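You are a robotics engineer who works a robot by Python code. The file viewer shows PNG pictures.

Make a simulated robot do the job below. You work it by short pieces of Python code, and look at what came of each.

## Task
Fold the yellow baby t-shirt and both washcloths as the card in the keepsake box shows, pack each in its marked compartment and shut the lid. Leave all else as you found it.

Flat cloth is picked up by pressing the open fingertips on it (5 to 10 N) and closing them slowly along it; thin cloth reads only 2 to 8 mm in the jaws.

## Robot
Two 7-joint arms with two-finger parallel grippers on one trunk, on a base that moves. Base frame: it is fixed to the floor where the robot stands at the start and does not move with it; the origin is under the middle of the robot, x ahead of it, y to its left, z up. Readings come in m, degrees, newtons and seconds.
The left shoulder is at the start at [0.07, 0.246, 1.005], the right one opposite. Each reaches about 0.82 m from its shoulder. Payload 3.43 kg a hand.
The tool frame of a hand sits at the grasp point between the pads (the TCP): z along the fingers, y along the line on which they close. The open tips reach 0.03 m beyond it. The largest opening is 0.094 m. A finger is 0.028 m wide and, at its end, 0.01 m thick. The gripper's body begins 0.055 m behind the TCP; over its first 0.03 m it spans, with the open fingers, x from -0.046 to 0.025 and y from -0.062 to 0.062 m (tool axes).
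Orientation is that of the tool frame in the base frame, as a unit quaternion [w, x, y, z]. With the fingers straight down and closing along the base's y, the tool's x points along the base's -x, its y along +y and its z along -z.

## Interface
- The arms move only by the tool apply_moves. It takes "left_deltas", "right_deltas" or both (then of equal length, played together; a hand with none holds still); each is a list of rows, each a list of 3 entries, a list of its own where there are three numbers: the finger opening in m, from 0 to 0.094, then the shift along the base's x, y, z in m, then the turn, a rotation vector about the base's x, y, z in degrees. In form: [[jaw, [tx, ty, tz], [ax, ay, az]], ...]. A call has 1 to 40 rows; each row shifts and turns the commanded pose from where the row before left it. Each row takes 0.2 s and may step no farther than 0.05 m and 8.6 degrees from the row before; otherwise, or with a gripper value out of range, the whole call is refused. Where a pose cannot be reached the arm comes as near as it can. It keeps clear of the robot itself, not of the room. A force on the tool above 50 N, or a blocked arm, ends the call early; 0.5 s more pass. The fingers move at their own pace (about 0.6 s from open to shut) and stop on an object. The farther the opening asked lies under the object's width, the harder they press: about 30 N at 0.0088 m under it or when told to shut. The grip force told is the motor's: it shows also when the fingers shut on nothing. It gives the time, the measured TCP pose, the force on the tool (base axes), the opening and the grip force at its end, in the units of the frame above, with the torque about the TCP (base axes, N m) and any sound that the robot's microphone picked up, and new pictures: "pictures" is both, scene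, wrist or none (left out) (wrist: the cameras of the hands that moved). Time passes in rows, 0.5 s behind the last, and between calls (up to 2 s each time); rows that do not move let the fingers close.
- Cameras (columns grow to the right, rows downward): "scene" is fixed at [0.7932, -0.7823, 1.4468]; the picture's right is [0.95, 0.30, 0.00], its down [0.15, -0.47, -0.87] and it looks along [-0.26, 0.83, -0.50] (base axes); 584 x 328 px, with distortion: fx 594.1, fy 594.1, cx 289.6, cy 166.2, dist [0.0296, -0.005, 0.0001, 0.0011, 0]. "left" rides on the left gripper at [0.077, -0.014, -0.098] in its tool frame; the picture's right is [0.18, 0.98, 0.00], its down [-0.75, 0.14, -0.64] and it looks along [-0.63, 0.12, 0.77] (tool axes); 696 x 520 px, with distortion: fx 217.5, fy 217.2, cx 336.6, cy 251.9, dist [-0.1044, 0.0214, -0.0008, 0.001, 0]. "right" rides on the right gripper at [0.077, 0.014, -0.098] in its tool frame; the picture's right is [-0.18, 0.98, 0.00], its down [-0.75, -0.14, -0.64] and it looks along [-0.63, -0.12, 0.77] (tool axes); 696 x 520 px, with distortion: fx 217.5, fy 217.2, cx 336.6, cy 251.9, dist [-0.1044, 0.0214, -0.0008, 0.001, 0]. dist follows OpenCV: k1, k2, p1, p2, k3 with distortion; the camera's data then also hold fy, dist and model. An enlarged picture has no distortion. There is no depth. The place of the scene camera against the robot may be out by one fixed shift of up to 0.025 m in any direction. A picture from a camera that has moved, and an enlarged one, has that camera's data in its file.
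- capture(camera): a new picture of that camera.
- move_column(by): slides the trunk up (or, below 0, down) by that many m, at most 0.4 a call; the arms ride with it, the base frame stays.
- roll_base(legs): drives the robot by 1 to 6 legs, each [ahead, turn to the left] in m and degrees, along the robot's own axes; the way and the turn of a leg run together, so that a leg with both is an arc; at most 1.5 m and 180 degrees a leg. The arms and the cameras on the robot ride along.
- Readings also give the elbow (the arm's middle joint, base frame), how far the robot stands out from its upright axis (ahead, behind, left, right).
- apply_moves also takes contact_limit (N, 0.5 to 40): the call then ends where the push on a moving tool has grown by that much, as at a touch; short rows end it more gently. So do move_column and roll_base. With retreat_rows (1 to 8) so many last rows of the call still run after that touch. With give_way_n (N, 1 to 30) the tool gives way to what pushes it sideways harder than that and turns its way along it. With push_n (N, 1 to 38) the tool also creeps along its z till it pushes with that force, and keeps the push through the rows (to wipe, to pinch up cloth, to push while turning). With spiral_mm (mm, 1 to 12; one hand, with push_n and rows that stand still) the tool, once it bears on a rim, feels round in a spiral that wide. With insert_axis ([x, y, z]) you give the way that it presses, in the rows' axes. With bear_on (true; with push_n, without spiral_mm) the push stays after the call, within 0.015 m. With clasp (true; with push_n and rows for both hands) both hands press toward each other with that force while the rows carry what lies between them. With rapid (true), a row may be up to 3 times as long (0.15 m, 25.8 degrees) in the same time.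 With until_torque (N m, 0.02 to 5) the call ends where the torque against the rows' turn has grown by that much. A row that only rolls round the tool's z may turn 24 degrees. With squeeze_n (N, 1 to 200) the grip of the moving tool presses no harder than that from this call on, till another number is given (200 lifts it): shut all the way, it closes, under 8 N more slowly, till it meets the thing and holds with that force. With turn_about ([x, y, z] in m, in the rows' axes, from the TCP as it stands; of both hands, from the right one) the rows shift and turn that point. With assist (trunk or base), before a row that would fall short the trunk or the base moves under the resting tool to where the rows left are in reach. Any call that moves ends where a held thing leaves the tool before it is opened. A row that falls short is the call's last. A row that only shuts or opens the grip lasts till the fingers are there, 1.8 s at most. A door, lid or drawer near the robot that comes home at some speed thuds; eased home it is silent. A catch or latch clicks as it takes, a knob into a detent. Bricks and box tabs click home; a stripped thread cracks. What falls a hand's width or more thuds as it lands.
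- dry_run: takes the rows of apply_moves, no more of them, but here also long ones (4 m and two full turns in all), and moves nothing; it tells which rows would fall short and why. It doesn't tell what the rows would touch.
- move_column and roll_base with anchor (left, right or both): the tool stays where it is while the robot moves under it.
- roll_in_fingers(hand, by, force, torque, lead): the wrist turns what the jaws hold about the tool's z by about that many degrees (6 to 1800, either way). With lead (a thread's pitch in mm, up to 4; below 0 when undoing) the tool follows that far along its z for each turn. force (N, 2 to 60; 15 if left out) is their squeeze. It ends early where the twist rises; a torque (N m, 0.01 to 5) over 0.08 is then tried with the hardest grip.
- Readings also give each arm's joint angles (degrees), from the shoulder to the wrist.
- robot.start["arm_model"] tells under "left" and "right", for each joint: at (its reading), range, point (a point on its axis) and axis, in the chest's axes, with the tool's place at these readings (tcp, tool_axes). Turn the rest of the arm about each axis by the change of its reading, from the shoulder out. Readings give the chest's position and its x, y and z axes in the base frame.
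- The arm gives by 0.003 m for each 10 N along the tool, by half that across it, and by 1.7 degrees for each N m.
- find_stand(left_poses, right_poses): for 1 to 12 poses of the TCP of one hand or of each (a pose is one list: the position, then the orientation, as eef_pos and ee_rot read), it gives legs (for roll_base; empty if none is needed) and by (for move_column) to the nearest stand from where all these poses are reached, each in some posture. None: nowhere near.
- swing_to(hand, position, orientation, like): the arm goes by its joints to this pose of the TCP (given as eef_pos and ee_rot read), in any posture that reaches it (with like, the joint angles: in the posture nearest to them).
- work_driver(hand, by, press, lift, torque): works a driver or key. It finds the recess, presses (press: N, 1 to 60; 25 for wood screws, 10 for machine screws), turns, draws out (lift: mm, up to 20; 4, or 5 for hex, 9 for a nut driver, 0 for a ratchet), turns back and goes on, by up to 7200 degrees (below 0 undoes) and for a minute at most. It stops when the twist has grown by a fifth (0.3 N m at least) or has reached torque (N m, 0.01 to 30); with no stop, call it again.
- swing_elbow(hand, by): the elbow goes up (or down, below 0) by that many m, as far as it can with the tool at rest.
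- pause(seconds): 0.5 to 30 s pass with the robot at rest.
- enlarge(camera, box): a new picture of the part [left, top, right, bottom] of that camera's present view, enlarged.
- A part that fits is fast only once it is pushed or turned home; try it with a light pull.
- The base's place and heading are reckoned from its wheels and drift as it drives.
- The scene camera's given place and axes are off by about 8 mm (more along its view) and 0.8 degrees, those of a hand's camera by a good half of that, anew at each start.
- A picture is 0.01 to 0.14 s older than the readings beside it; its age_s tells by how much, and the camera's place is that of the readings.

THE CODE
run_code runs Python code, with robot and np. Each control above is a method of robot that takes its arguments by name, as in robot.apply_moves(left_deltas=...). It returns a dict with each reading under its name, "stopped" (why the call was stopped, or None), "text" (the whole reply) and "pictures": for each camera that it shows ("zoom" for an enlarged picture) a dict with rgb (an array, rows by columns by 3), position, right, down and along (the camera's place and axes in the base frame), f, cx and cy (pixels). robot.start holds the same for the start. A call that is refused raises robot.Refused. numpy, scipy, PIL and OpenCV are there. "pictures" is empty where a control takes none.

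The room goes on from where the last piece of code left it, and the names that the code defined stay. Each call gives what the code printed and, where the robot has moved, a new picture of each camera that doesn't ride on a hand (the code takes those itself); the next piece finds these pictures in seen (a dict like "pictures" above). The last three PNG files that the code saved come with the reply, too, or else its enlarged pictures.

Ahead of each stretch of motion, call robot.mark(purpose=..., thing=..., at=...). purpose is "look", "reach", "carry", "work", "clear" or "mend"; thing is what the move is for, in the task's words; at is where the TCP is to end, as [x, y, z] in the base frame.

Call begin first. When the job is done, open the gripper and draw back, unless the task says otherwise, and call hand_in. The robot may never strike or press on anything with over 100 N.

Request:
begin()

```text
The code runs in /workdir/runs/start0.
time: 0.0
left_eef_pos: [0.4423, 0.2861, 0.969]
left_ee_rot: [0.0, 0.0, 1.0, 0.0]
left_wrist_force: [0.0, 0.0, 0.0]
left_moment: [0.0, 0.0, 0.0]
left_opening: 0.094
left_gripper_force: 0.1
left_joint angles: [169.6, -16.6, -16.6, 110.8, 42.3, -76.7, -1.6]
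left_elbow: [0.149, 0.172, 1.275]
right_eef_pos: [0.3495, -0.0793, 1.038]
right_ee_rot: [0.001, -0.001, 1.0, 0.0]
right_wrist_force: [0.0, 0.0, 0.0]
right_moment: [0.0, 0.0, 0.0]
right_opening: 0.094
right_gripper_force: 0.0
right_joint angles: [152.4, 32.8, 65.5, 113.3, -5.9, -103.9, 99.4]
right_elbow: [0.2, -0.38, 1.228]
trunk travel left (down, up): [-0.585, 0.255]
robot x, y, heading: [-0.0007, 0.001, -0.0]
stands out: [0.49, 0.27, 0.35, 0.45]
chest position: [0.0001, -0.0, 1.0051]
chest axes: [[1.0, 0.0, -0.0001], [0.0, 1.0, 0.0], [0.0001, 0.0, 1.0]]
at 0 s; pictures: scene
```

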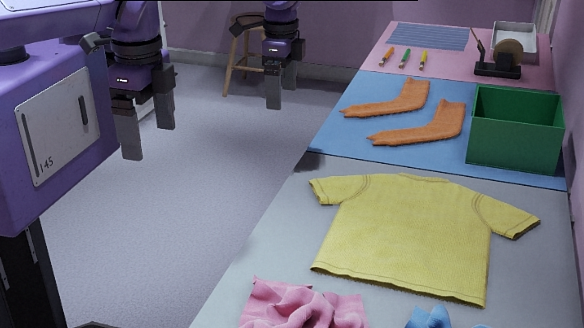

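```python
from PIL import Image
import json
print({k:(v if k not in('pictures','text') else None) for k,v in robot.start.items()})
def save(p,name,scale=1):
    im=Image.fromarray(np.asarray(p['rgb']).astype(np.uint8))
    if scale!=1: im=im.resize((int(im.width*scale),int(im.height*scale)),Image.LANCZOS)
    im.save(name)
for c in ['left','right','scene']:
    r=robot.capture(camera=c)
    p=r['pictures'][c]
    print(c,{k:v for k,v in p.items() if k!='rgb'})
    save(p,c+'.png',2 if c=='scene' else 1.5)
```

```text
{'stopped': None, 'text': None, 'time': 0.0, 'left_eef_pos': [0.4423, 0.2861, 0.969], 'left_ee_rot': [0.0, 0.0, 1.0, 0.0], 'left_wrist_force': [0.0, 0.0, 0.0], 'left_moment': [0.0, 0.0, 0.0], 'left_opening': 0.094, 'left_gripper_force': 0.1, 'left_joint angles': [169.6, -16.6, -16.6, 110.8, 42.3, -76.7, -1.6], 'left_elbow': [0.149, 0.172, 1.275], 'right_eef_pos': [0.3495, -0.0793, 1.038], 'right_ee_rot': [0.001, -0.001, 1.0, 0.0], 'right_wrist_force': [0.0, 0.0, 0.0], 'right_moment': [0.0, 0.0, 0.0], 'right_opening': 0.094, 'right_gripper_force': 0.0, 'right_joint angles': [152.4, 32.8, 65.5, 113.3, -5.9, -103.9, 99.4], 'right_elbow': [0.2, -0.38, 1.228], 'trunk travel left (down, up)': [-0.585, 0.255], 'robot x, y, heading': [-0.0007, 0.001, -0.0], 'stands out': [0.49, 0.27, 0.35, 0.45], 'chest position': [0.0001, -0.0, 1.0051], 'chest axes': [[1.0, 0.0, -0.0001], [0.0, 1.0, 0.0], [0.0001, 0.0, 1.0]], 'pictures': None, 'arm_model': {'left': {'at': [169.59, -16.59, -16.55, 110.84, 42.27, -76.69, -1.59], 'range': [[-66.0, 170.0], [-23.0, 147.0], [-147.0, 147.0], [2.0, 144.0], [-164.0, 164.0], [-164.0, 164.0], [-172.0, 172.0]], 'point': [[0.0699, 0.1771, 0.0001], [0.0699, 0.2463, 0.0001], [0.0849, 0.2215, 0.0819], [0.1484, 0.1718, 0.2702], [0.2525, 0.2049, 0.2502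], [0.442, 0.286, 0.1541], [0.442, 0.2861, 0.0991]], 'axis': [[0.0, -1.0, 0.0], [-0.9836, 0.0, 0.1806], [-0.1731, 0.2855, -0.9426], [-0.2308, 0.9187, 0.3206], [-0.8333, -0.3567, 0.4223], [0.0237, -0.8659, 0.4996], [-0.0003, -0.0006, 1.0]], 'slides': [False, False, False, False, False, False, False], 'tcp': [0.4421, 0.2862, -0.0359], 'tool_axes': [[-1.0, 0.0003, -0.0003], [0.0003, 1.0, 0.0006], [0.0003, 0.0006, -1.0]]}, 'right': {'at': [152.45, 32.76, 65.54, 113.3, -5.91, -103.89, 99.35], 'range': [[-66.0, 170.0], [-23.0, 147.0], [-147.0, 147.0], [2.0, 144.0], [-164.0, 164.0], [-164.0, 164.0], [-172.0, 172.0]], 'point': [[0.0699, -0.177, 0.0001], [0.0699, -0.2462, 0.0001], [0.1036, -0.2932, 0.0649], [0.2001, -0.3802, 0.2233], [0.2597, -0.2878, 0.239], [0.349, -0.0792, 0.2231], [0.3491, -0.0792, 0.1681]], 'axis': [[0.0, -1.0, 0.0], [0.8866, 0.0, -0.4625], [0.3889, -0.541, 0.7457], [-0.7034, 0.3483, 0.6196], [0.3926, 0.9171, -0.0698], [0.8551, 0.1414, -0.4989], [0.0016, -0.0002, -1.0]], 'slides': [False, False, False, False, False, False, False], 'tcp': [0.3493, -0.0793, 0.0331], 'tool_axes': [[-1.0, -0.001, -0.0016], [-0.001, 1.0, -0.0002], [0.0016, -0.0002, -1.0]]}}}
left {'position': array([0.3656, 0.2715, 1.0672]), 'right': array([-1.837e-01,  9.830e-01, -1.000e-04]), 'down': array([0.7541, 0.1409, 0.6415]), 'along': array([ 0.6306,  0.1178, -0.7671]), 'f': 217.5, 'cx': 336.6, 'cy': 251.9, 'fy': 217.2, 'dist': array([-0.1044,  0.0214, -0.0008,  0.001 ,  0.    ]), 'model': 'radial', 'age_s': 0.042}
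right {'position': array([ 0.2729, -0.0646,  1.1361]), 'right': array([ 0.1833,  0.9831, -0.001 ]), 'down': array([ 0.7533, -0.1397,  0.6427]), 'along': array([ 0.6316, -0.1185, -0.7662]), 'f': 217.5, 'cx': 336.6, 'cy': 251.9, 'fy': 217.2, 'dist': array([-0.1044,  0.0214, -0.0008,  0.001 ,  0.    ]), 'model': 'radial', 'age_s': 0.044}
scene {'position': array([ 0.7932, -0.7823,  1.4468]), 'right': array([0.9526, 0.3042, 0.    ]), 'down': array([ 0.1511, -0.4732, -0.8679]), 'along': array([-0.264 ,  0.8268, -0.4967]), 'f': 594.1, 'cx': 289.6, 'cy': 166.2, 'fy': 594.1, 'dist': array([ 0.0296, -0.005 ,  0.0001,  0.0011,  0.    ]), 'model': 'radial', 'age_s': 0.023}
at 0 s; pictures: left.png, right.png, scene.png
```

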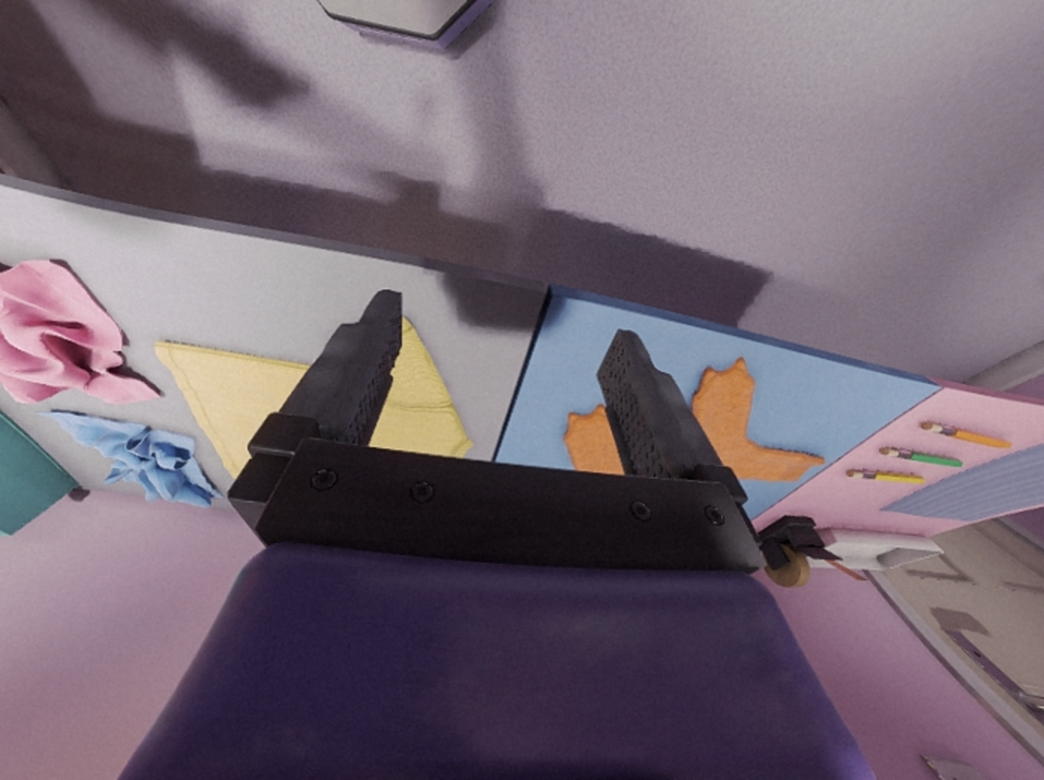

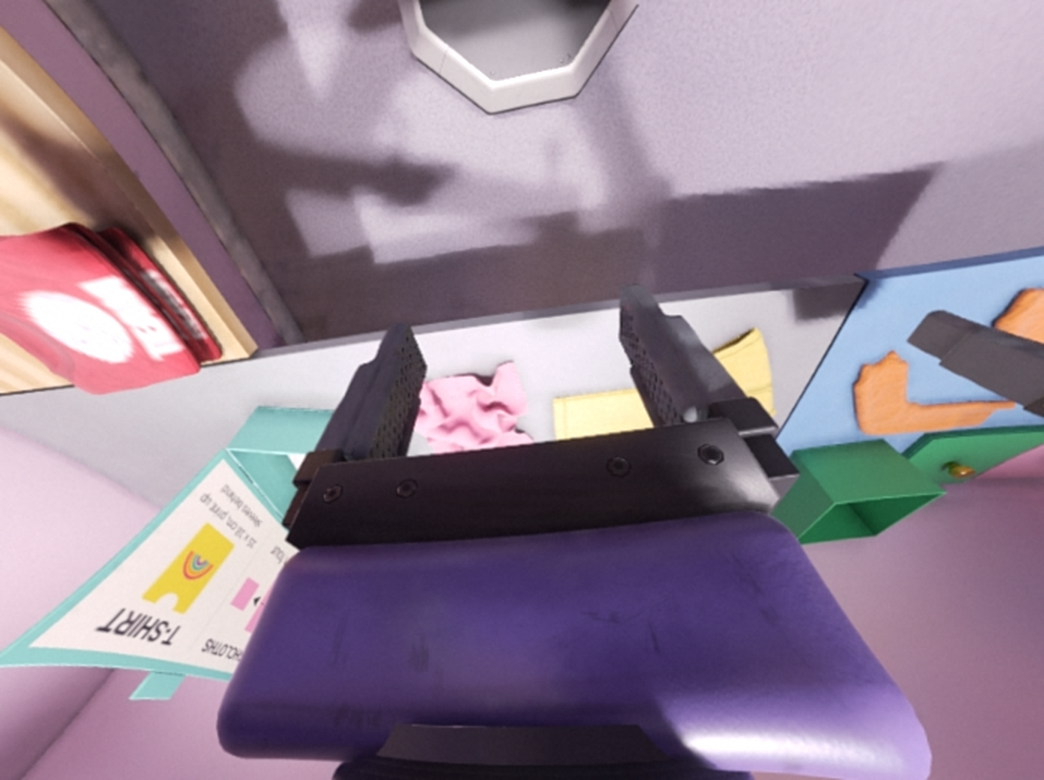

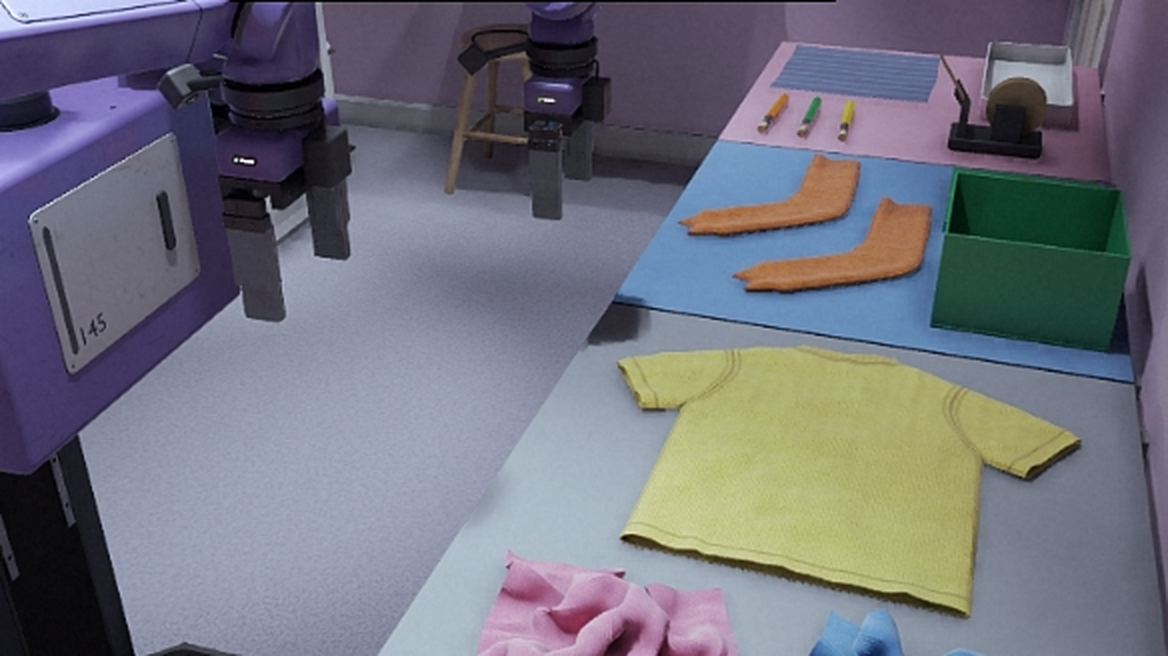

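```python
r=robot.enlarge(camera='right',box=[0,260,240,480]); p=r['pictures']['zoom']; print({k:v for k,v in p.items() if k!='rgb'}, p['rgb'].shape)
Image.fromarray(p['rgb'][::-1,::-1].copy()).save('a.png')
r=robot.enlarge(camera='scene',box=[200,150,584,328]); p=r['pictures']['zoom']; save(p,'b.png')
print({k:v for k,v in p.items() if k!='rgb'}, p['rgb'].shape)
```

```text
{'position': array([ 0.2729, -0.0646,  1.1361]), 'right': array([ 0.1833,  0.9831, -0.001 ]), 'down': array([ 0.7533, -0.1397,  0.6427]), 'along': array([ 0.6316, -0.1185, -0.7662]), 'f': 442.0, 'cx': 838.2, 'cy': -17.0, 'age_s': 0.044} (517, 696, 3)
{'position': array([ 0.7932, -0.7823,  1.4468]), 'right': array([0.9526, 0.3042, 0.    ]), 'down': array([ 0.1511, -0.4732, -0.8679]), 'along': array([-0.264 ,  0.8268, -0.4967]), 'f': 909.5, 'cx': 137.1, 'cy': 73.8, 'age_s': 0.023} (327, 584, 3)
at 0 s; pictures: a.png, b.png
```

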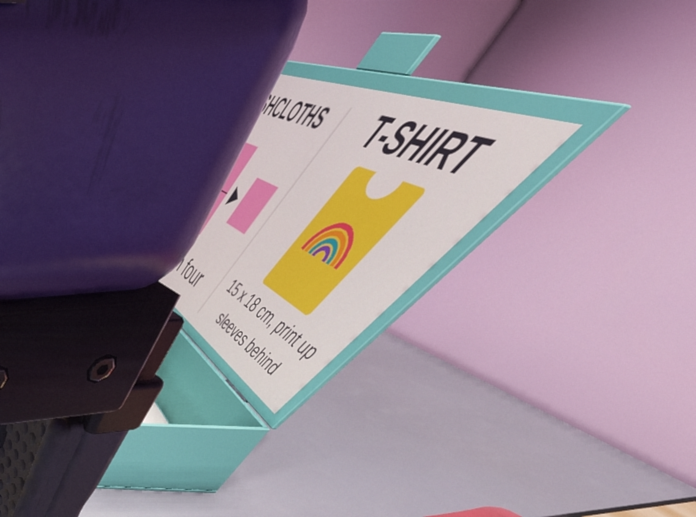

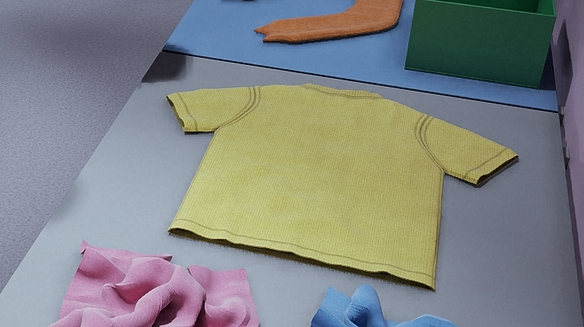

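```python
import cv2
from scipy.spatial.transform import Rotation as Rot
np.set_printoptions(precision=4,suppress=True,linewidth=160)
def Kd(p):
    K=np.array([[p['f'],0,p['cx']],[0,p.get('fy',p['f']),p['cy']],[0,0,1.]])
    d=np.array(p.get('dist',np.zeros(5)),float)
    return K,d
def ray(p,uv):
    K,d=Kd(p)
    n=cv2.undistortPointsIter(np.array([[uv]],float),K,d,None,None,(3,100,1e-9))[0,0]
    v=n[0]*np.array(p['right'])+n[1]*np.array(p['down'])+np.array(p['along'])
    return np.array(p['position']),v/np.linalg.norm(v)
def onz(p,uv,z):
    o,v=ray(p,uv); return o+v*(z-o[2])/v[2]
def tri(*obs):
    A=np.zeros((3,3));b=np.zeros(3);rs=[]
    for p,uv in obs:
        o,v=ray(p,uv);M=np.eye(3)-np.outer(v,v);A+=M;b+=M@o;rs.append((o,M))
    X=np.linalg.solve(A,b)
    return X,[round(float(np.linalg.norm(M@(X-o))),4) for o,M in rs]
def proj(p,X):
    X=np.atleast_2d(X)-np.array(p['position'])
    c=np.stack([X@np.array(p['right']),X@np.array(p['down']),X@np.array(p['along'])],1)
    K,d=Kd(p)
    n=c[:,:2]/c[:,2:3]; r2=(n**2).sum(1)
    f=1+d[0]*r2+d[1]*r2**2+d[4]*r2**3
    x=n[:,0]*f+2*d[2]*n[:,0]*n[:,1]+d[3]*(r2+2*n[:,0]**2)
    y=n[:,1]*f+d[2]*(r2+2*n[:,1]**2)+2*d[3]*n[:,0]*n[:,1]
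    uv=np.stack([x*K[0,0]+K[0,2],y*K[1,1]+K[1,2]],1)
    uv[c[:,2]<0.01]=-1e4
    return uv
def ortho(p,z,xr,yr,res=0.001,grid=0.05,name=None):
    # top view: picture up = +x, picture left = +y
    xs=np.arange(xr[1],xr[0],-res); ys=np.arange(yr[1],yr[0],-res)
    Y,X=np.meshgrid(ys,xs)
    P=np.stack([X.ravel(),Y.ravel(),np.full(X.size,z)],1)
    uv=proj(p,P).astype(np.float32).reshape(X.shape+(2,))
    im=cv2.remap(np.ascontiguousarray(p['rgb']).astype(np.uint8),uv[...,0],uv[...,1],cv2.INTER_CUBIC)
    if grid:
        ov=im.copy()
        for x in np.arange(np.ceil(xr[0]/grid)*grid,xr[1],grid):
            r=int(round((xr[1]-x)/res)); cv2.line(ov,(0,r),(im.shape[1],r),(255,255,255),1)
        for y in np.arange(np.ceil(yr[0]/grid)*grid,yr[1],grid):
            c=int(round((yr[1]-y)/res)); cv2.line(ov,(c,0),(c,im.shape[0]),(255,255,255),1)
        im=cv2.addWeighted(ov,0.3,im,0.7,0)
        for x in np.arange(np.ceil(xr[0]/grid)*grid,xr[1],grid):
            r=int(round((xr[1]-x)/res)); cv2.putText(im,'%.2f'%x,(2,r-2),0,0.4,(255,0,0),1)
        for y in np.arange(np.ceil(yr[0]/grid)*grid,yr[1],grid):
            c=int(round((yr[1]-y)/res)); cv2.putText(im,'%.2f'%y,(c-16,12),0,0.4,(255,0,0),1)
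    if name: Image.fromarray(im).save(name)
    return im
P0={c:robot.capture(camera=c)['pictures'][c] for c in ['left','right','scene']}
S,L,R=P0['scene'],P0['left'],P0['right']
print('hem',tri((S,(311,268.5)),(L,(104,228.7)),(R,(370,265.3))))
print('hem LR',tri((L,(104,228.7)),(R,(370,265.3))))
print('table corner',tri((S,(306.5,151)),(L,(365.5,192)),(R,(577,186.5))))
print('table corner LR',tri((L,(365.5,192)),(R,(577,186.5))))
print('sleeve',tri((S,(308.5,180.5)),(R,(504,219))))
print('sock',tri((S,(366.5,137.5)),(R,(595,234))))
```

```text
hem (array([ 0.592 , -0.0503,  0.8155]), [0.0056, 0.0009, 0.0063])
hem LR (array([ 0.593 , -0.0538,  0.8112]), [0.003, 0.003])
table corner (array([0.4745, 0.3264, 0.8147]), [0.0102, 0.0033, 0.0102])
table corner LR (array([0.4802, 0.3315, 0.7966]), [0.0012, 0.0012])
sleeve (array([0.5162, 0.1976, 0.8243]), [0.0071, 0.0071])
sock (array([0.591 , 0.415 , 0.8223]), [0.0108, 0.0108])
at 0 s; pictures: none, as the robot has not moved
```

```python
ortho(S,0.805,(0.4,1.1),(-0.4,0.5),name='a.png')
ortho(L,0.805,(0.4,1.1),(-0.7,0.5),res=0.0012,name='b.png')
ortho(R,0.805,(0.1,1.1),(-1.0,0.4),res=0.0014,name='c.png')
```

```text
at 0 s; pictures: a.png, b.png, c.png
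```

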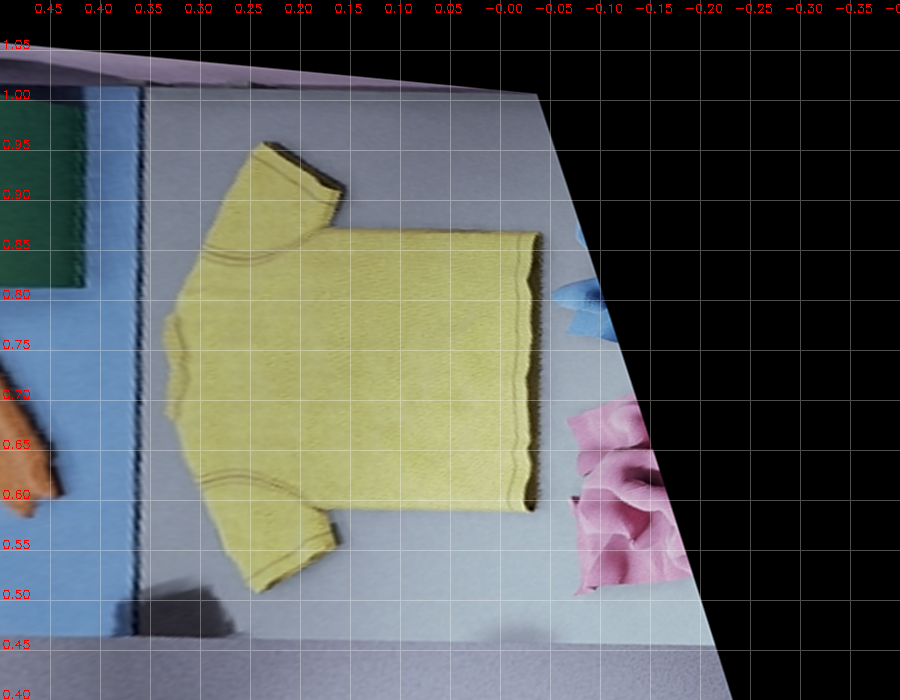

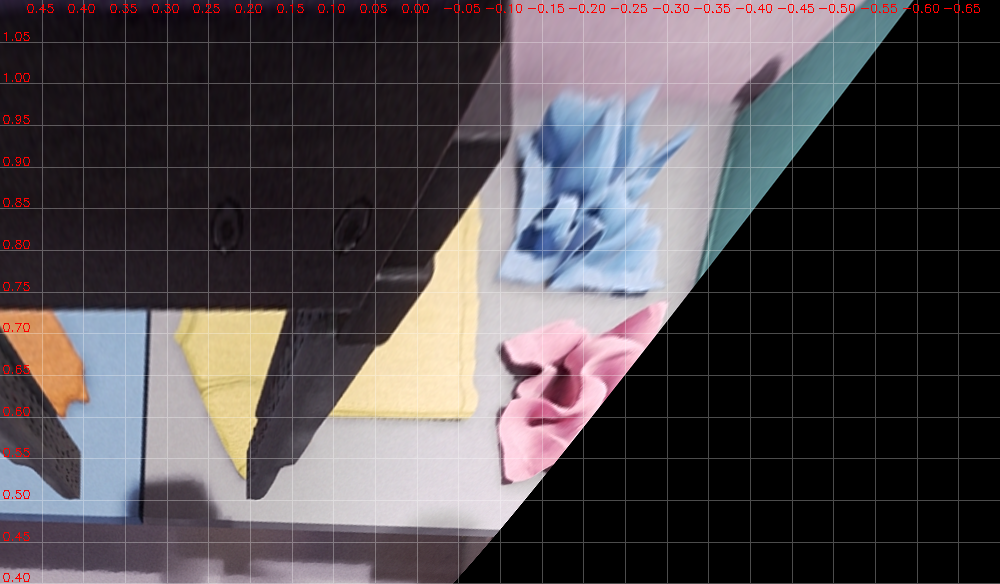

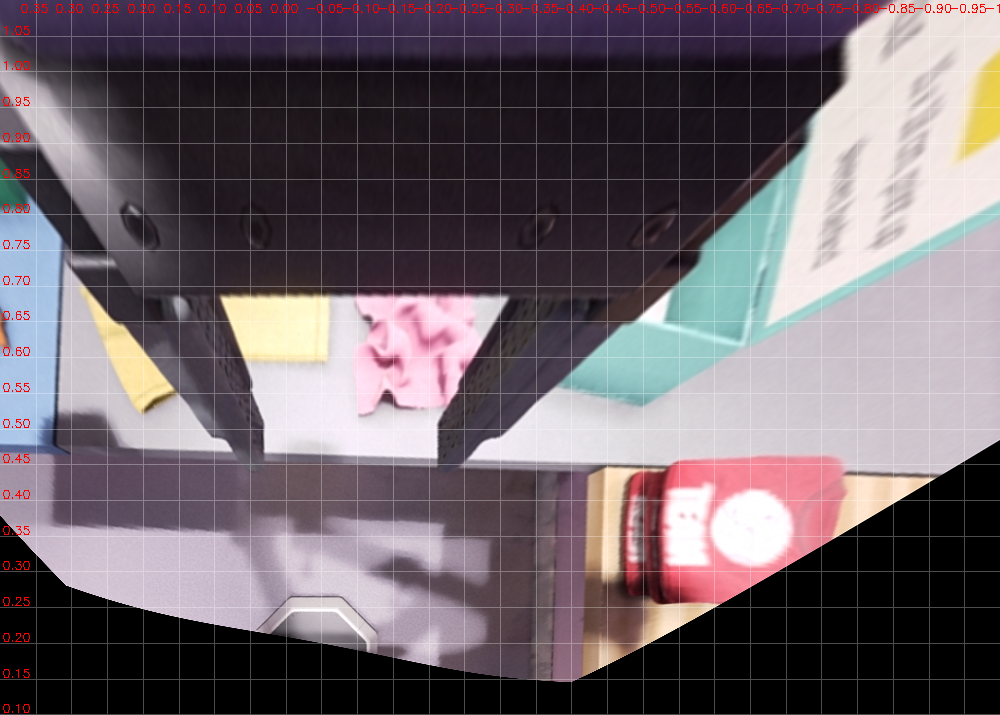

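```python
r=robot.enlarge(camera='right',box=[200,0,500,150]); save(r['pictures']['zoom'],'a.png')
r=robot.enlarge(camera='left',box=[150,0,400,120]); save(r['pictures']['zoom'],'b.png')
r=robot.enlarge(camera='scene',box=[0,0,300,328]); save(r['pictures']['zoom'],'c.png',2)
print(tri((L,(437/1.5,38/1.5)),(R,(577/1.5,95/1.5))))
print(tri((L,(330/1.5,14/1.5)),(R,(492/1.5,112/1.5))))
dn=[0,0,1,0]
for ps in [[0.95,0.2,0.83],[0.87,0.25,0.83],[0.75,0.25,0.83],[0.7,0.25,0.83]]:
    r=robot.find_stand(left_poses=[ps+dn]); print(ps,r['text'])
r=robot.find_stand(left_poses=[[0.92,0.22,0.83]+dn,[0.53,0.22,0.83]+dn,[0.85,0.22,0.95]+dn],right_poses=[[0.87,-0.05,0.83]+dn,[0.6,-0.05,0.83]+dn,[0.85,-0.4,0.9]+dn]);print(r['text'])
```

```text
(array([0.2482, 0.1089, 0.1774]), [0.0018, 0.0018])
(array([ 0.2485, -0.0919,  0.2014]), [0.0005, 0.0005])
[0.95, 0.2, 0.83] legs: [[0.0, -11.3], [0.3824, 0.0], [0.0, 11.3]]
by: 0.0
[0.87, 0.25, 0.83] legs: [[0.3, 0.0]]
by: 0.0
[0.75, 0.25, 0.83] legs: [[0.225, 0.0]]
by: 0.0
[0.7, 0.25, 0.83] legs: [[0.15, 0.0]]
by: 0.0
legs: [[0.0, -26.6], [0.5031, 0.0], [0.0, 41.6]]
by: 0.2
at 0 s; pictures: scene, a.png, b.png, c.png
```

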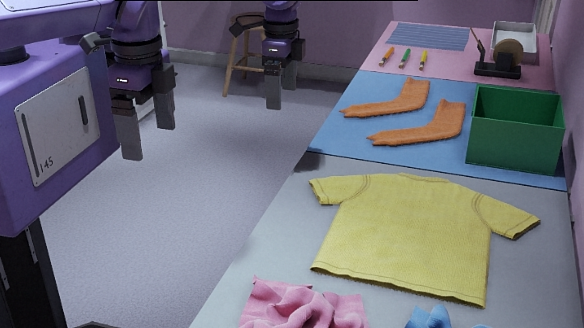

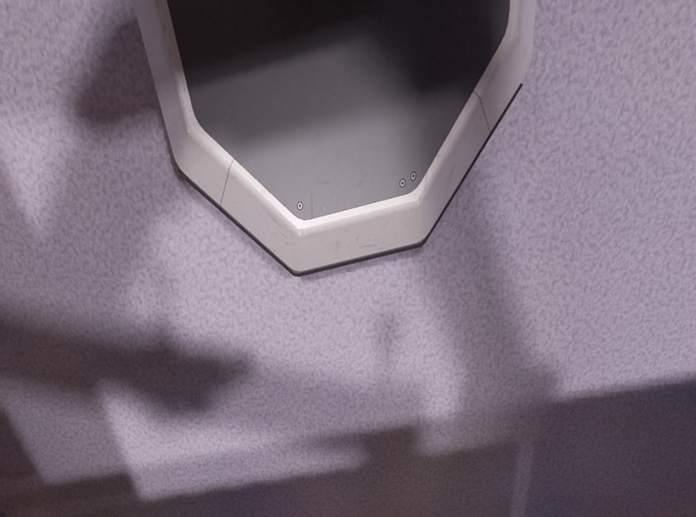

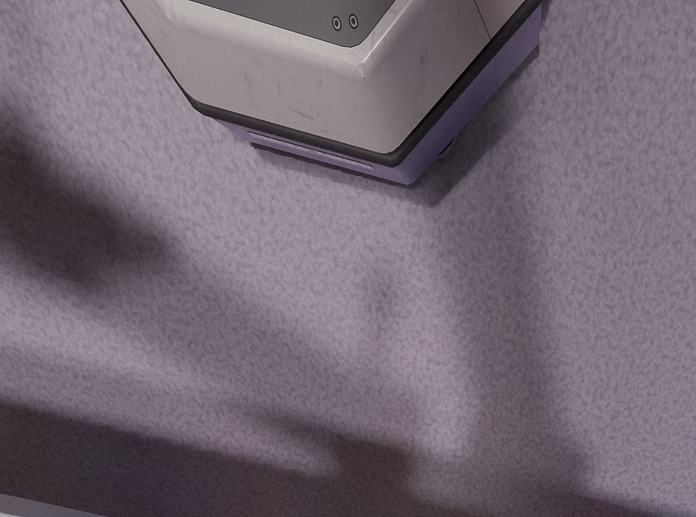

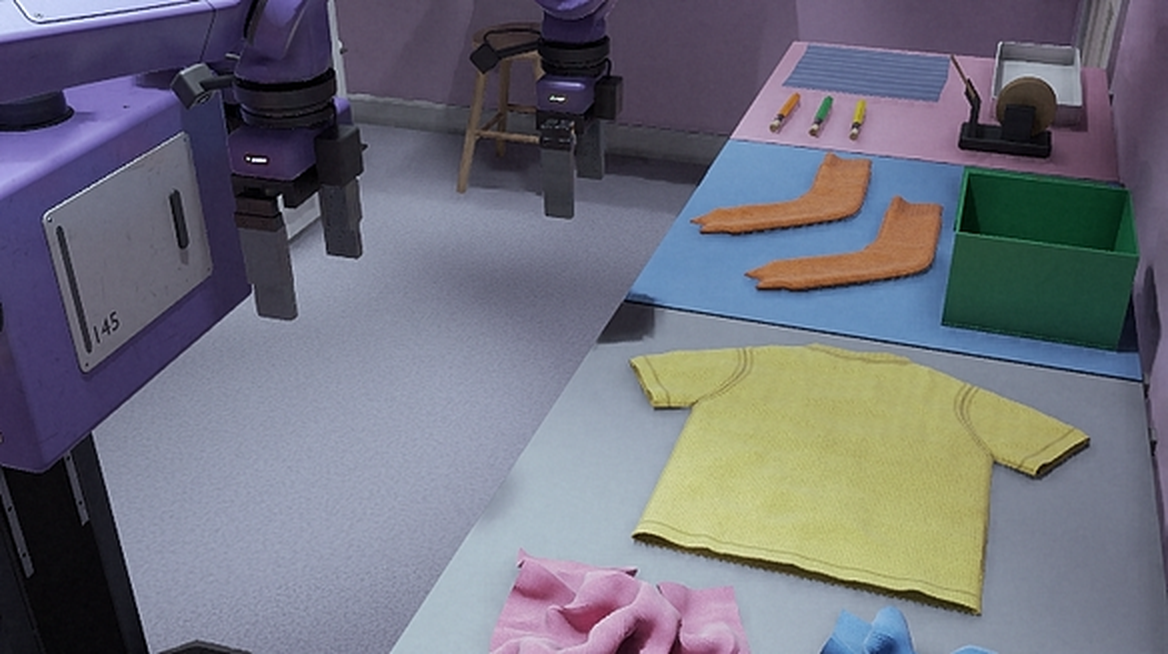

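```python
r=robot.enlarge(camera='right',box=[0,0,300,330]); p=r['pictures']['zoom']; Image.fromarray(p['rgb'][::-1,::-1].copy()).save('a.png')
print('baseboard',onz(R,(300/1.5,340/1.5),0),onz(R,(100/1.5,50/1.5),0))
for z in [0.4,0.6,0.7,0.8,0.9]: print(z,onz(R,(250/1.5,357/1.5),z),onz(R,(100/1.5,390/1.5),z),onz(R,(75/1.5,225/1.5),z))
for uv in [(121,146),(17,235),(60,118)]:
    o,v=ray(S,uv)
    print(uv,[ (o+v*(y-o[1])/v[1]) for y in (-0.17,-0.13,0,0.13,0.17)])
```

```text
baseboard [ 0.8386 -1.0716  0.    ] [-0.0918 -1.0851  0.    ]
0.4 [ 0.6617 -0.9115  0.4   ] [ 0.6771 -1.5885  0.4   ] [ 0.2396 -1.0824  0.4   ]
0.6 [ 0.5561 -0.6814  0.6   ] [ 0.5673 -1.1745  0.6   ] [ 0.2486 -0.8058  0.6   ]
0.7 [ 0.5033 -0.5664  0.7   ] [ 0.5124 -0.9674  0.7   ] [ 0.2531 -0.6676  0.7   ]
0.8 [ 0.4504 -0.4513  0.8   ] [ 0.4575 -0.7604  0.8   ] [ 0.2577 -0.5293  0.8   ]
0.9 [ 0.3976 -0.3362  0.9   ] [ 0.4026 -0.5534  0.9   ] [ 0.2622 -0.391   0.9   ]
(121, 146) [array([ 0.357 , -0.17  ,  1.0687]), array([ 0.3285, -0.13  ,  1.044 ]), array([0.2359, 0.    , 0.9637]), array([0.1432, 0.13  , 0.8835]), array([0.1147, 0.17  , 0.8588])]
(17, 235) [array([ 0.1343, -0.17  ,  0.87  ]), array([ 0.0912, -0.13  ,  0.8323]), array([-0.0487,  0.    ,  0.7099]), array([-0.1885,  0.13  ,  0.5874]), array([-0.2316,  0.17  ,  0.5497])]
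(60, 118) [array([ 0.2666, -0.17  ,  1.0976]), array([ 0.2322, -0.13  ,  1.0748]), array([0.1204, 0.    , 1.0006]), array([0.0086, 0.13  , 0.9265]), array([-0.0258,  0.17  ,  0.9037])]
at 0 s; pictures: a.png
```

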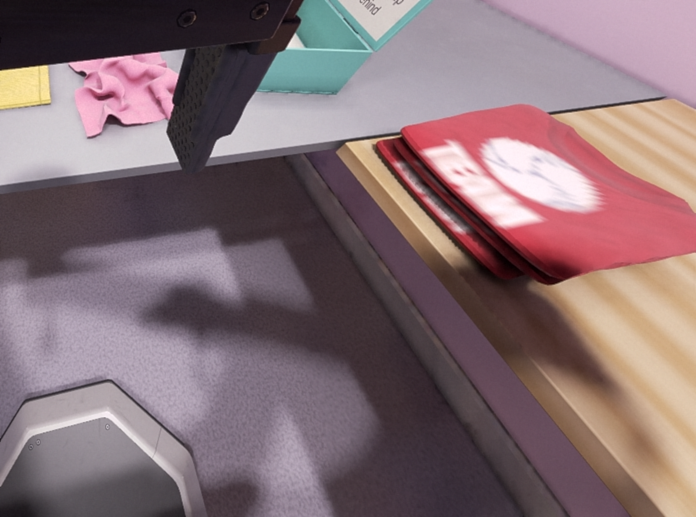

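```python
from scipy.optimize import least_squares
AM=robot.start['arm_model']
def fk(hand,q,full=False):
    m=AM[hand]; Rm=np.eye(3); t=np.zeros(3); pts=[]
    for i in range(7):
        a=np.array(m['axis'][i]);a/=np.linalg.norm(a);p=np.array(m['point'][i])
        pts.append(Rm@p+t)
        Ri=Rot.from_rotvec(a*np.radians(q[i]-m['at'][i])).as_matrix()
        t=Rm@(p-Ri@p)+t; Rm=Rm@Ri
    T=Rm@np.array(m['tcp'])+t; Ro=Rm@np.array(m['tool_axes']).T
    return (T,Ro,np.array(pts)) if full else (T,Ro)
for h in ['left','right']:
    T,Ro,pts=fk(h,AM[h]['at'],True); print(np.linalg.norm(np.diff(pts,axis=0),axis=1), np.linalg.norm(pts[3]-pts[1]),np.linalg.norm(pts[5]-pts[3]),np.linalg.norm(T-pts[5]))
RD=np.diag([-1.,1,-1])
def ori(yaw=0,pitch=0,roll=0):
    # yaw about base z; pitch>0: fingers lean toward the tool's -x (away from the camera); roll about tool x
    return Rot.from_euler('z',yaw,degrees=True).as_matrix()@Rot.from_euler('y',-pitch,degrees=True).as_matrix()@Rot.from_euler('x',roll,degrees=True).as_matrix()@RD
def quat(Rm):
    q=Rot.from_matrix(Rm).as_quat(); return [float(q[3]),float(q[0]),float(q[1]),float(q[2])]
def q2R(q): return Rot.from_quat([q[1],q[2],q[3],q[0]]).as_matrix()
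def ik(hand,pos,Rm,chest,q0=None,n=6):
    rg=np.array(AM[hand]['range']); best=None; rs=np.random.RandomState(0)
    for k in range(n):
        q=np.array(q0 if (q0 is not None) else AM[hand]['at'],float) if k==0 else rs.uniform(rg[:,0],rg[:,1])
        q=np.clip(q,rg[:,0]+1.1,rg[:,1]-1.1)
        def f(q):
            T,Ro=fk(hand,q); return np.r_[T+chest-pos,0.2*Rot.from_matrix(Ro@Rm.T).as_rotvec()]
        s=least_squares(f,q,bounds=(rg[:,0]+1,rg[:,1]-1),x_scale=50,max_nfev=40)
        e=np.linalg.norm(s.fun)
        if best is None or e<best[0]: best=(e,s.x)
        if e<1e-3: break
    return best
import time
t0=time.time()
for ch in [np.array([0.3,0,1.005]),np.array([0.3,0,1.15])]:
    print(ch)
    for x in [0.95,0.9,0.85,0.6,0.52]:
        print(x,[ '%.3f'%ik('left',np.array([x,y,0.83]),ori(0),ch,n=2)[0] for y in (0.3,0.15,0,-0.15)])
print(time.time()-t0)
```

```text
[0.0692 0.0868 0.2048 0.1111 0.2274 0.055 ] 0.2909751020276477 0.3357406886273988 0.1900001315789018
[0.0692 0.0869 0.2049 0.1111 0.2275 0.055 ] 0.29107779028981234 0.3358157977225014 0.1900002631577125
[0.3   0.    1.005]
0.95 ['0.000', '0.001', '0.003', '0.057']
0.9 ['0.000', '0.000', '0.000', '0.030']
0.85 ['0.000', '0.001', '0.000', '0.005']
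0.6 ['0.015', '0.006', '0.001', '0.000']
0.52 ['0.072', '0.058', '0.000', '0.000']
[0.3  0.   1.15]
0.95 ['0.000', '0.003', '0.012', '0.067']
0.9 ['0.000', '0.000', '0.000', '0.039']
0.85 ['0.000', '0.000', '0.000', '0.013']
0.6 ['0.000', '0.000', '0.002', '0.000']
0.52 ['0.041', '0.029', '0.000', '0.000']
3.5725975036621094
at 0 s; pictures: none, as the robot has not moved
```

```python
def campose(hand,pos,Rm):
    p0=P0[hand]; T0=np.array(robot.start[hand+'_eef_pos']); R0=q2R(robot.start[hand+'_ee_rot'])
    M=Rm@R0.T; p=dict(p0)
    p['position']=np.array(pos)+M@(p0['position']-T0)
    for k in('right','down','along'): p[k]=M@p0[k]
    return p
for bx,cz in [(0.25,1.16),(0.25,1.22)]:
    ch=np.array([bx,0,cz]); print(ch)
    for h,yaw,pts in [('left',-90,[(0.92,0.18,0.83),(0.85,0.18,0.95),(0.54,0.19,0.83),(0.62,0.19,0.95),(0.78,0.19,0.84)]),('right',90,[(0.86,-0.04,0.83),(0.6,-0.04,0.83),(0.65,-0.04,0.9)]),('right',0,[(0.9,-0.45,0.85),(0.9,-0.45,1.05),(0.55,-0.2,0.83),(0.9,-0.2,0.83),(0.66,0.27,0.85)])]:
        for p in pts:
            e,q=ik(h,np.array(p),ori(yaw),ch,n=4); print(h,yaw,p,'%.3f'%e,q.round(0))
boxpts=np.array([[0.535,-0.5,0.8],[0.58,-0.3,0.8],[0.97,-0.385,0.8],[0.92,-0.58,0.8],[0.53,-0.5,0.88],[0.52,-0.55,1.08],[0.9,-0.64,1.08]])
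for pos,yaw,pit in [((0.6,-0.22,1.15),-60,45),((0.65,-0.25,1.2),-70,35),((0.6,-0.3,1.2),-30,45),((0.65,-0.2,1.15),-70,50)]:
    c=campose('right',pos,ori(yaw,pit)); print(pos,yaw,pit,c['position'],proj(c,boxpts).round(0).tolist(), ik('right',np.array(pos),ori(yaw,pit),np.array([0.25,0,1.16]))[0])
```

```text
[0.25 0.   1.16]
left -90 (0.92, 0.18, 0.83) 0.000 [ 82.   8.  68.  28. -48. -87. -46.]
left -90 (0.85, 0.18, 0.95) 0.001 [127. -22. -15.  74.  49. -67. -81.]
left -90 (0.54, 0.19, 0.83) 0.000 [139. -10.  11. 141.  -9.   4. -68.]
left -90 (0.62, 0.19, 0.95) 0.000 [161.  -7.   9. 133.  16. -32. -78.]
left -90 (0.78, 0.19, 0.84) 0.000 [123.   3.  11.  91. -10. -40. -59.]
right 90 (0.86, -0.04, 0.83) 0.019 [ 88.  10.  67.  60. -60. -77. -18.]
right 90 (0.6, -0.04, 0.83) 0.008 [ 96.  22.  61. 116. -74. -75.  24.]
right 90 (0.65, -0.04, 0.9) 0.000 [109.  23.  60. 113. -60. -74.  14.]
right 0 (0.9, -0.45, 0.85) 0.015 [ 96.  33.  36.  40. -25. -73.  14.]
right 0 (0.9, -0.45, 1.05) 0.000 [ 112.   26.   24.   28.    1. -104.   20.]
right 0 (0.55, -0.2, 0.83) 0.000 [114.  54.  35. 140. -92. -67. 103.]
right 0 (0.9, -0.2, 0.83) 0.000 [ 99.   5.  23.  46.  -9. -67.  33.]
right 0 (0.66, 0.27, 0.85) 0.043 [ 70. -22.  90.  58. -83. -94. 108.]
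[0.25 0.   1.22]
left -90 (0.92, 0.18, 0.83) 0.007 [  67.  -10. -139.   11.  -69.   88.   67.]
left -90 (0.85, 0.18, 0.95) 0.001 [119. -21. -15.  72.  47. -60. -83.]
left -90 (0.54, 0.19, 0.83) 0.000 [124. -13.   8. 134.  -7.  12. -74.]
left -90 (0.62, 0.19, 0.95) 0.000 [111.  56.  53. 131. -71. -80.   5.]
left -90 (0.78, 0.19, 0.84) 0.001 [113. -18.  -8.  85.  38. -36. -93.]
right 90 (0.86, -0.04, 0.83) 0.010 [  68.  -21. -145.    3.  -69.   88.   85.]
right 90 (0.6, -0.04, 0.83) 0.000 [ 98.  14.  47. 112. -83. -58.  24.]
right 90 (0.65, -0.04, 0.9) 0.000 [132. -16.  26. 109. -17. -27. -32.]
right 0 (0.9, -0.45, 0.85) 0.010 [ 78.  22.  33.  11.  -8. -79.   6.]
right 0 (0.9, -0.45, 1.05) 0.000 [ 104.   33.   48.   33.  -24. -100.   24.]
right 0 (0.55, -0.2, 0.83) 0.000 [ 117.   23.   17.  132. -109.  -34.  117.]
right 0 (0.9, -0.2, 0.83) 0.000 [ 87.   2.  22.  33.  -8. -67.  30.]
right 0 (0.66, 0.27, 0.85) 0.048 [ 61. -22.  90.  54. -93. -88. 104.]
(0.6, -0.22, 1.15) -60 45 [ 0.5511 -0.1056  1.1655] [[228.0, 95.0], [257.0, -32.0], [439.0, 94.0], [375.0, 140.0], [226.0, 131.0], [228.0, 242.0], [373.0, 239.0]] 1.0916922491228113e-07
(0.65, -0.25, 1.2) -70 35 [ 0.6233 -0.1332  1.2367] [[243.0, 109.0], [250.0, -14.0], [450.0, 83.0], [392.0, 145.0], [239.0, 137.0], [235.0, 238.0], [395.0, 245.0]] 0.000612746234567166
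(0.6, -0.3, 1.2) -30 45 [ 0.5005 -0.2254  1.2155] [[127.0, -58.0], [206.0, -566.0], [379.0, 97.0], [309.0, 126.0], [128.0, 4.0], [110.0, 181.0], [299.0, 227.0]] 0.013263772469835875
(0.65, -0.2, 1.15) -70 50 [ 0.6214 -0.0781  1.1546] [[222.0, 90.0], [210.0, -54.0], [449.0, 54.0], [383.0, 115.0], [222.0, 127.0], [233.0, 232.0], [384.0, 221.0]] 0.00037066572622389846
at 0 s; pictures: none, as the robot has not moved
```

```python
from scipy.spatial.transform import Slerp
from scipy.interpolate import PchipInterpolator
ST={'r':robot.start}; JAW={'left':0.094,'right':0.094}
def pose(h):
    r=ST['r']; return np.array(r[h+'_eef_pos'],float),q2R(r[h+'_ee_rot'])
def ypr(Rm):
    e=Rot.from_matrix(Rm@RD.T).as_euler('ZYX',degrees=True); return np.array([e[0],-e[1],e[2]])
def rep(r,hs=('left','right')):
    ST['r']=r
    if r.get('stopped'): print('STOPPED',r['stopped'])
    for h in hs:
        p,Rm=pose(h); print(h,p,'ypr',ypr(Rm).round(1),'F',r[h+'_wrist_force'],'open',r[h+'_opening'],'grip',r[h+'_gripper_force'],'q',r[h+'_joint angles'])
    known=('time','left_','right_','trunk','robot x','stands','chest')
    for l in r['text'].split('\n'):
        if l.strip() and not l.startswith(known): print('  >',l)
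    return r
def W(p,R=None,jaw=None): return (np.array(p,float),R,jaw)
def plan(wps,v=0.045,w=8.0,ease=True,nmin=1):
    # wps: dict hand -> list of W (equal lengths); one smooth path through them
    hs=list(wps); K=len(wps[hs[0]]); D={}
    for h in hs:
        p,Rm=pose(h); Ps=[p];Rs=[Rm];Js=[JAW[h]]
        for a,b,c in wps[h]:
            Ps.append(a);Rs.append(Rs[-1] if b is None else b);Js.append(Js[-1] if c is None else c)
        D[h]=(np.array(Ps),Rot.from_matrix(np.array(Rs)),np.array(Js))
    seg=np.full(K,1e-3)
    for h in hs:
        Ps,Rs,Js=D[h]
        seg=np.maximum(seg,np.linalg.norm(np.diff(Ps,axis=0),axis=1)/v)
        seg=np.maximum(seg,np.degrees((Rs[1:]*Rs[:-1].inv()).magnitude())/w)
    t=np.r_[0,np.cumsum(seg)]; n=max(nmin,int(np.ceil(t[-1]+(1 if ease else 0))))
    while True:
        wt=np.ones(n)
        if ease and n>=3: wt[0]=0.55; wt[-1]=0.45
        s=np.r_[0,np.cumsum(wt)]/wt.sum()*t[-1]; s[-1]=t[-1]; out={}; ok=True
        for h in hs:
            Ps,Rs,Js=D[h]
            P=PchipInterpolator(t,Ps)(s); Q=Slerp(t,Rs)(s); J=np.interp(s,t,Js)
            dP=np.diff(P,axis=0); dQ=(Q[1:]*Q[:-1].inv()).as_rotvec(degrees=True)
            if np.linalg.norm(dP,axis=1).max()>0.0495 or np.linalg.norm(dQ,axis=1).max()>8.5: ok=False
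            out[h+'_deltas']=[[round(float(J[i+1]),4),dP[i].round(5).tolist(),dQ[i].round(3).tolist()] for i in range(n)]
        if ok: return out
        n+=1
def run(rows,**kw):
    r=rep(robot.apply_moves(**rows,**kw),[k[:-7] for k in rows])
    for k in rows: JAW[k[:-7]]=rows[k][-1][0]
    return r
def go(wps,v=0.045,w=8.0,check=True,nmin=1,**kw):
    rows=plan(wps,v,w,nmin=nmin)
    if check:
        d=robot.dry_run(**rows); print('dry:',d['text'][:600])
        if check=='only': return rows
        if 'short' in d['text'] and not d['text'].lower().startswith(('all','no row','every')): raise RuntimeError('dry run')
    return run(rows,**kw)
def cap(c): return robot.capture(camera=c)['pictures'][c]
def flip(p,name,scale=1.5):
    im=Image.fromarray(p['rgb'][::-1,::-1].copy()); im.resize((int(im.width*scale),int(im.height*scale)),Image.LANCZOS).save(name)
robot.mark(purpose='reach',thing='the yellow baby t-shirt',at=[0.74,0.286,1.10])
rep(robot.move_column(by=0.13))
r=rep(robot.roll_base(legs=[[0.30,0]])); print(r['text'])
go({'right':[W((0.68,-0.25,1.2),ori(-75,28))]},check='only');
```

```text
left [0.4428 0.2857 1.0983] ypr [ 0.  -0.   0.1] F [-0.3, 0.0, -0.4] open 0.094 grip 0.1 q [169.6, -16.5, -16.4, 110.8, 42.2, -76.7, -1.4]
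right [ 0.3501 -0.0795  1.1675] ypr [ 0. -0.  0.] F [0.2, 0.2, -0.8] open 0.094 grip 0.2 q [152.6, 32.7, 65.4, 113.2, -5.8, -103.8, 99.2]
left [0.7362 0.2839 1.1   ] ypr [-0.1  0.1  0. ] F [-0.1, -0.2, 0.0] open 0.094 grip 0.0 q [169.6, -16.5, -16.4, 110.7, 42.2, -76.8, -1.4]
right [ 0.6428 -0.081   1.169 ] ypr [0.  0.2 0. ] F [-0.3, 0.8, 0.0] open 0.094 grip 0.0 q [152.6, 32.7, 65.4, 113.2, -5.8, -103.9, 99.2]
time: 4.4
left_eef_pos: [0.7362, 0.2839, 1.1]
left_ee_rot: [0.001, 0.001, 1.0, 0.0]
left_wrist_force: [-0.1, -0.2, 0.0]
left_moment: [0.04, 0.01, 0.0]
left_opening: 0.094
left_gripper_force: 0.0
left_joint angles: [169.6, -16.5, -16.4, 110.7, 42.2, -76.8, -1.4]
left_elbow: [0.444, 0.171, 1.405]
right_eef_pos: [0.6428, -0.081, 1.169]
right_ee_rot: [0.002, 0.0, 1.0, 0.0]
right_wrist_force: [-0.3, 0.8, 0.0]
right_moment: [-0.1, -0.03, 0.01]
right_opening: 0.094
right_gripper_force: 0.0
right_joint angles: [152.6, 32.7, 65.4, 113.2, -5.8, -103.9, 99.2]
right_elbow: [0.495, -0.3809, 1.358]
trunk travel left (down, up): [-0.715, 0.125]
robot x, y, heading: [0.299, -0.0013, 0.3]
stands out: [0.49, 0.27, 0.35, 0.45]
chest position: [0.2934, -0.0014, 1.1347]
chest axes: [[1.0, -0.0011, 0.002], [0.0011, 1.0, 0.0], [-0.002, 0.0, 1.0]]
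dry: every row is in reach
at 4 s; pictures: scene
```

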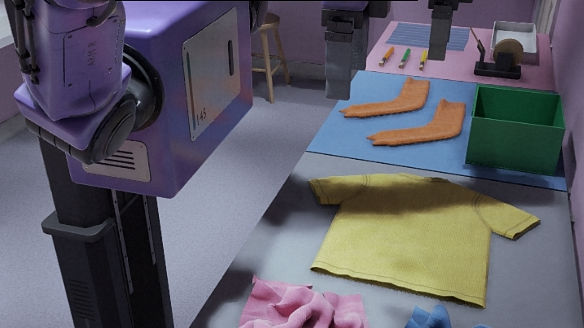

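```python
P1={c:cap(c) for c in ['left','right','scene']}
flip(P1['right'],'a.png'); flip(P1['left'],'b.png')
```

```text
at 4 s; pictures: a.png, b.png
```

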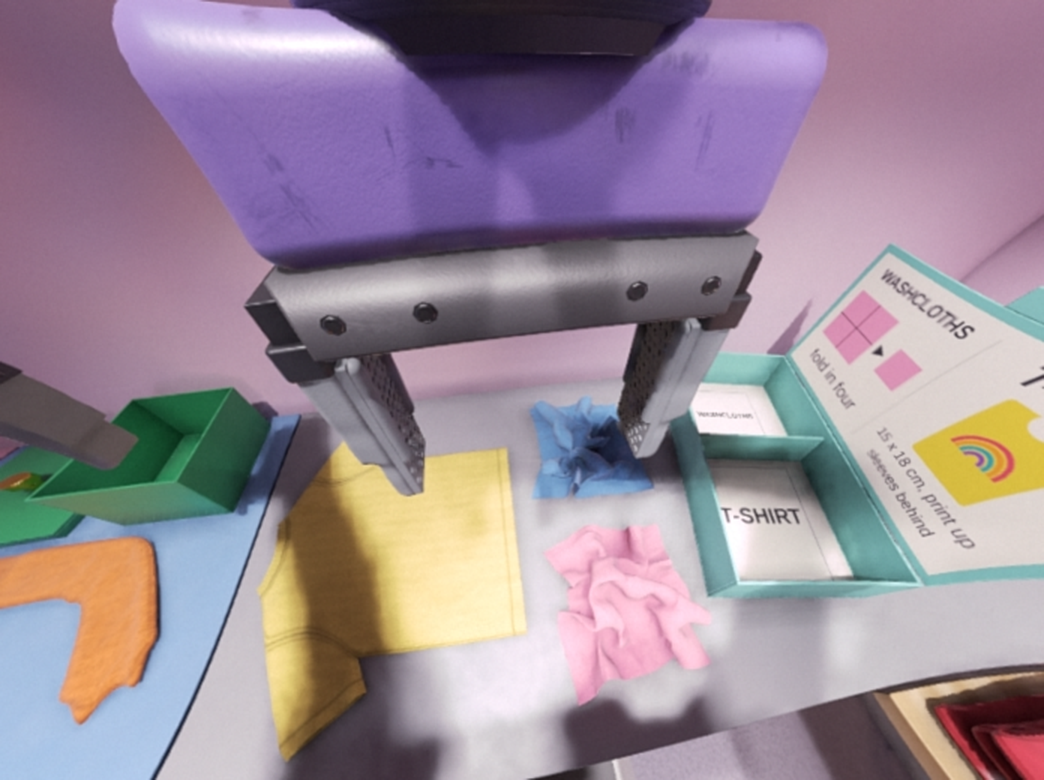

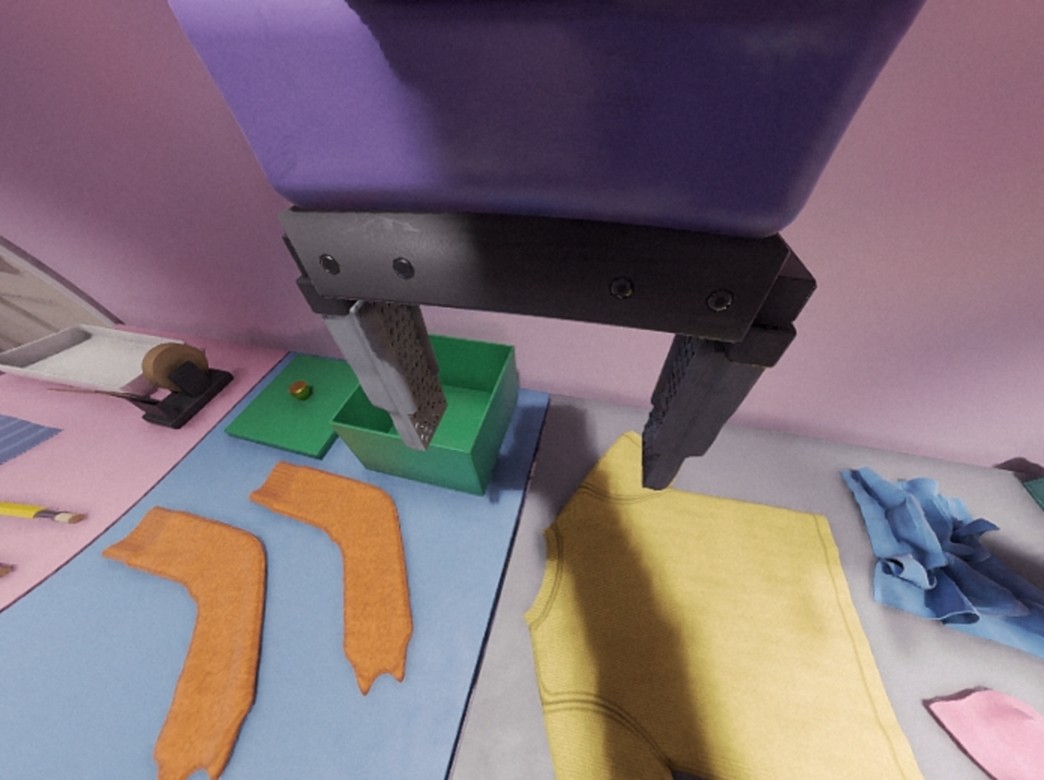

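```python
def zoom(c,box,name=None,fl=True,scale=1.5):
    p=robot.enlarge(camera=c,box=list(box))['pictures']['zoom']
    if name:
        if fl and c!='scene': flip(p,name,scale)
        else: save(p,name,scale)
    return p
Zb=zoom('right',[0,100,270,370],'a.png',scale=2)
Zc=zoom('right',[200,40,380,270],'b.png',scale=2)
ortho(P1['right'],0.805,(0.42,1.05),(-0.65,0.4),name='c.png')
print(Zb['rgb'].shape)
```

```text
(517, 696, 3)
at 4 s; pictures: a.png, b.png, c.png
```

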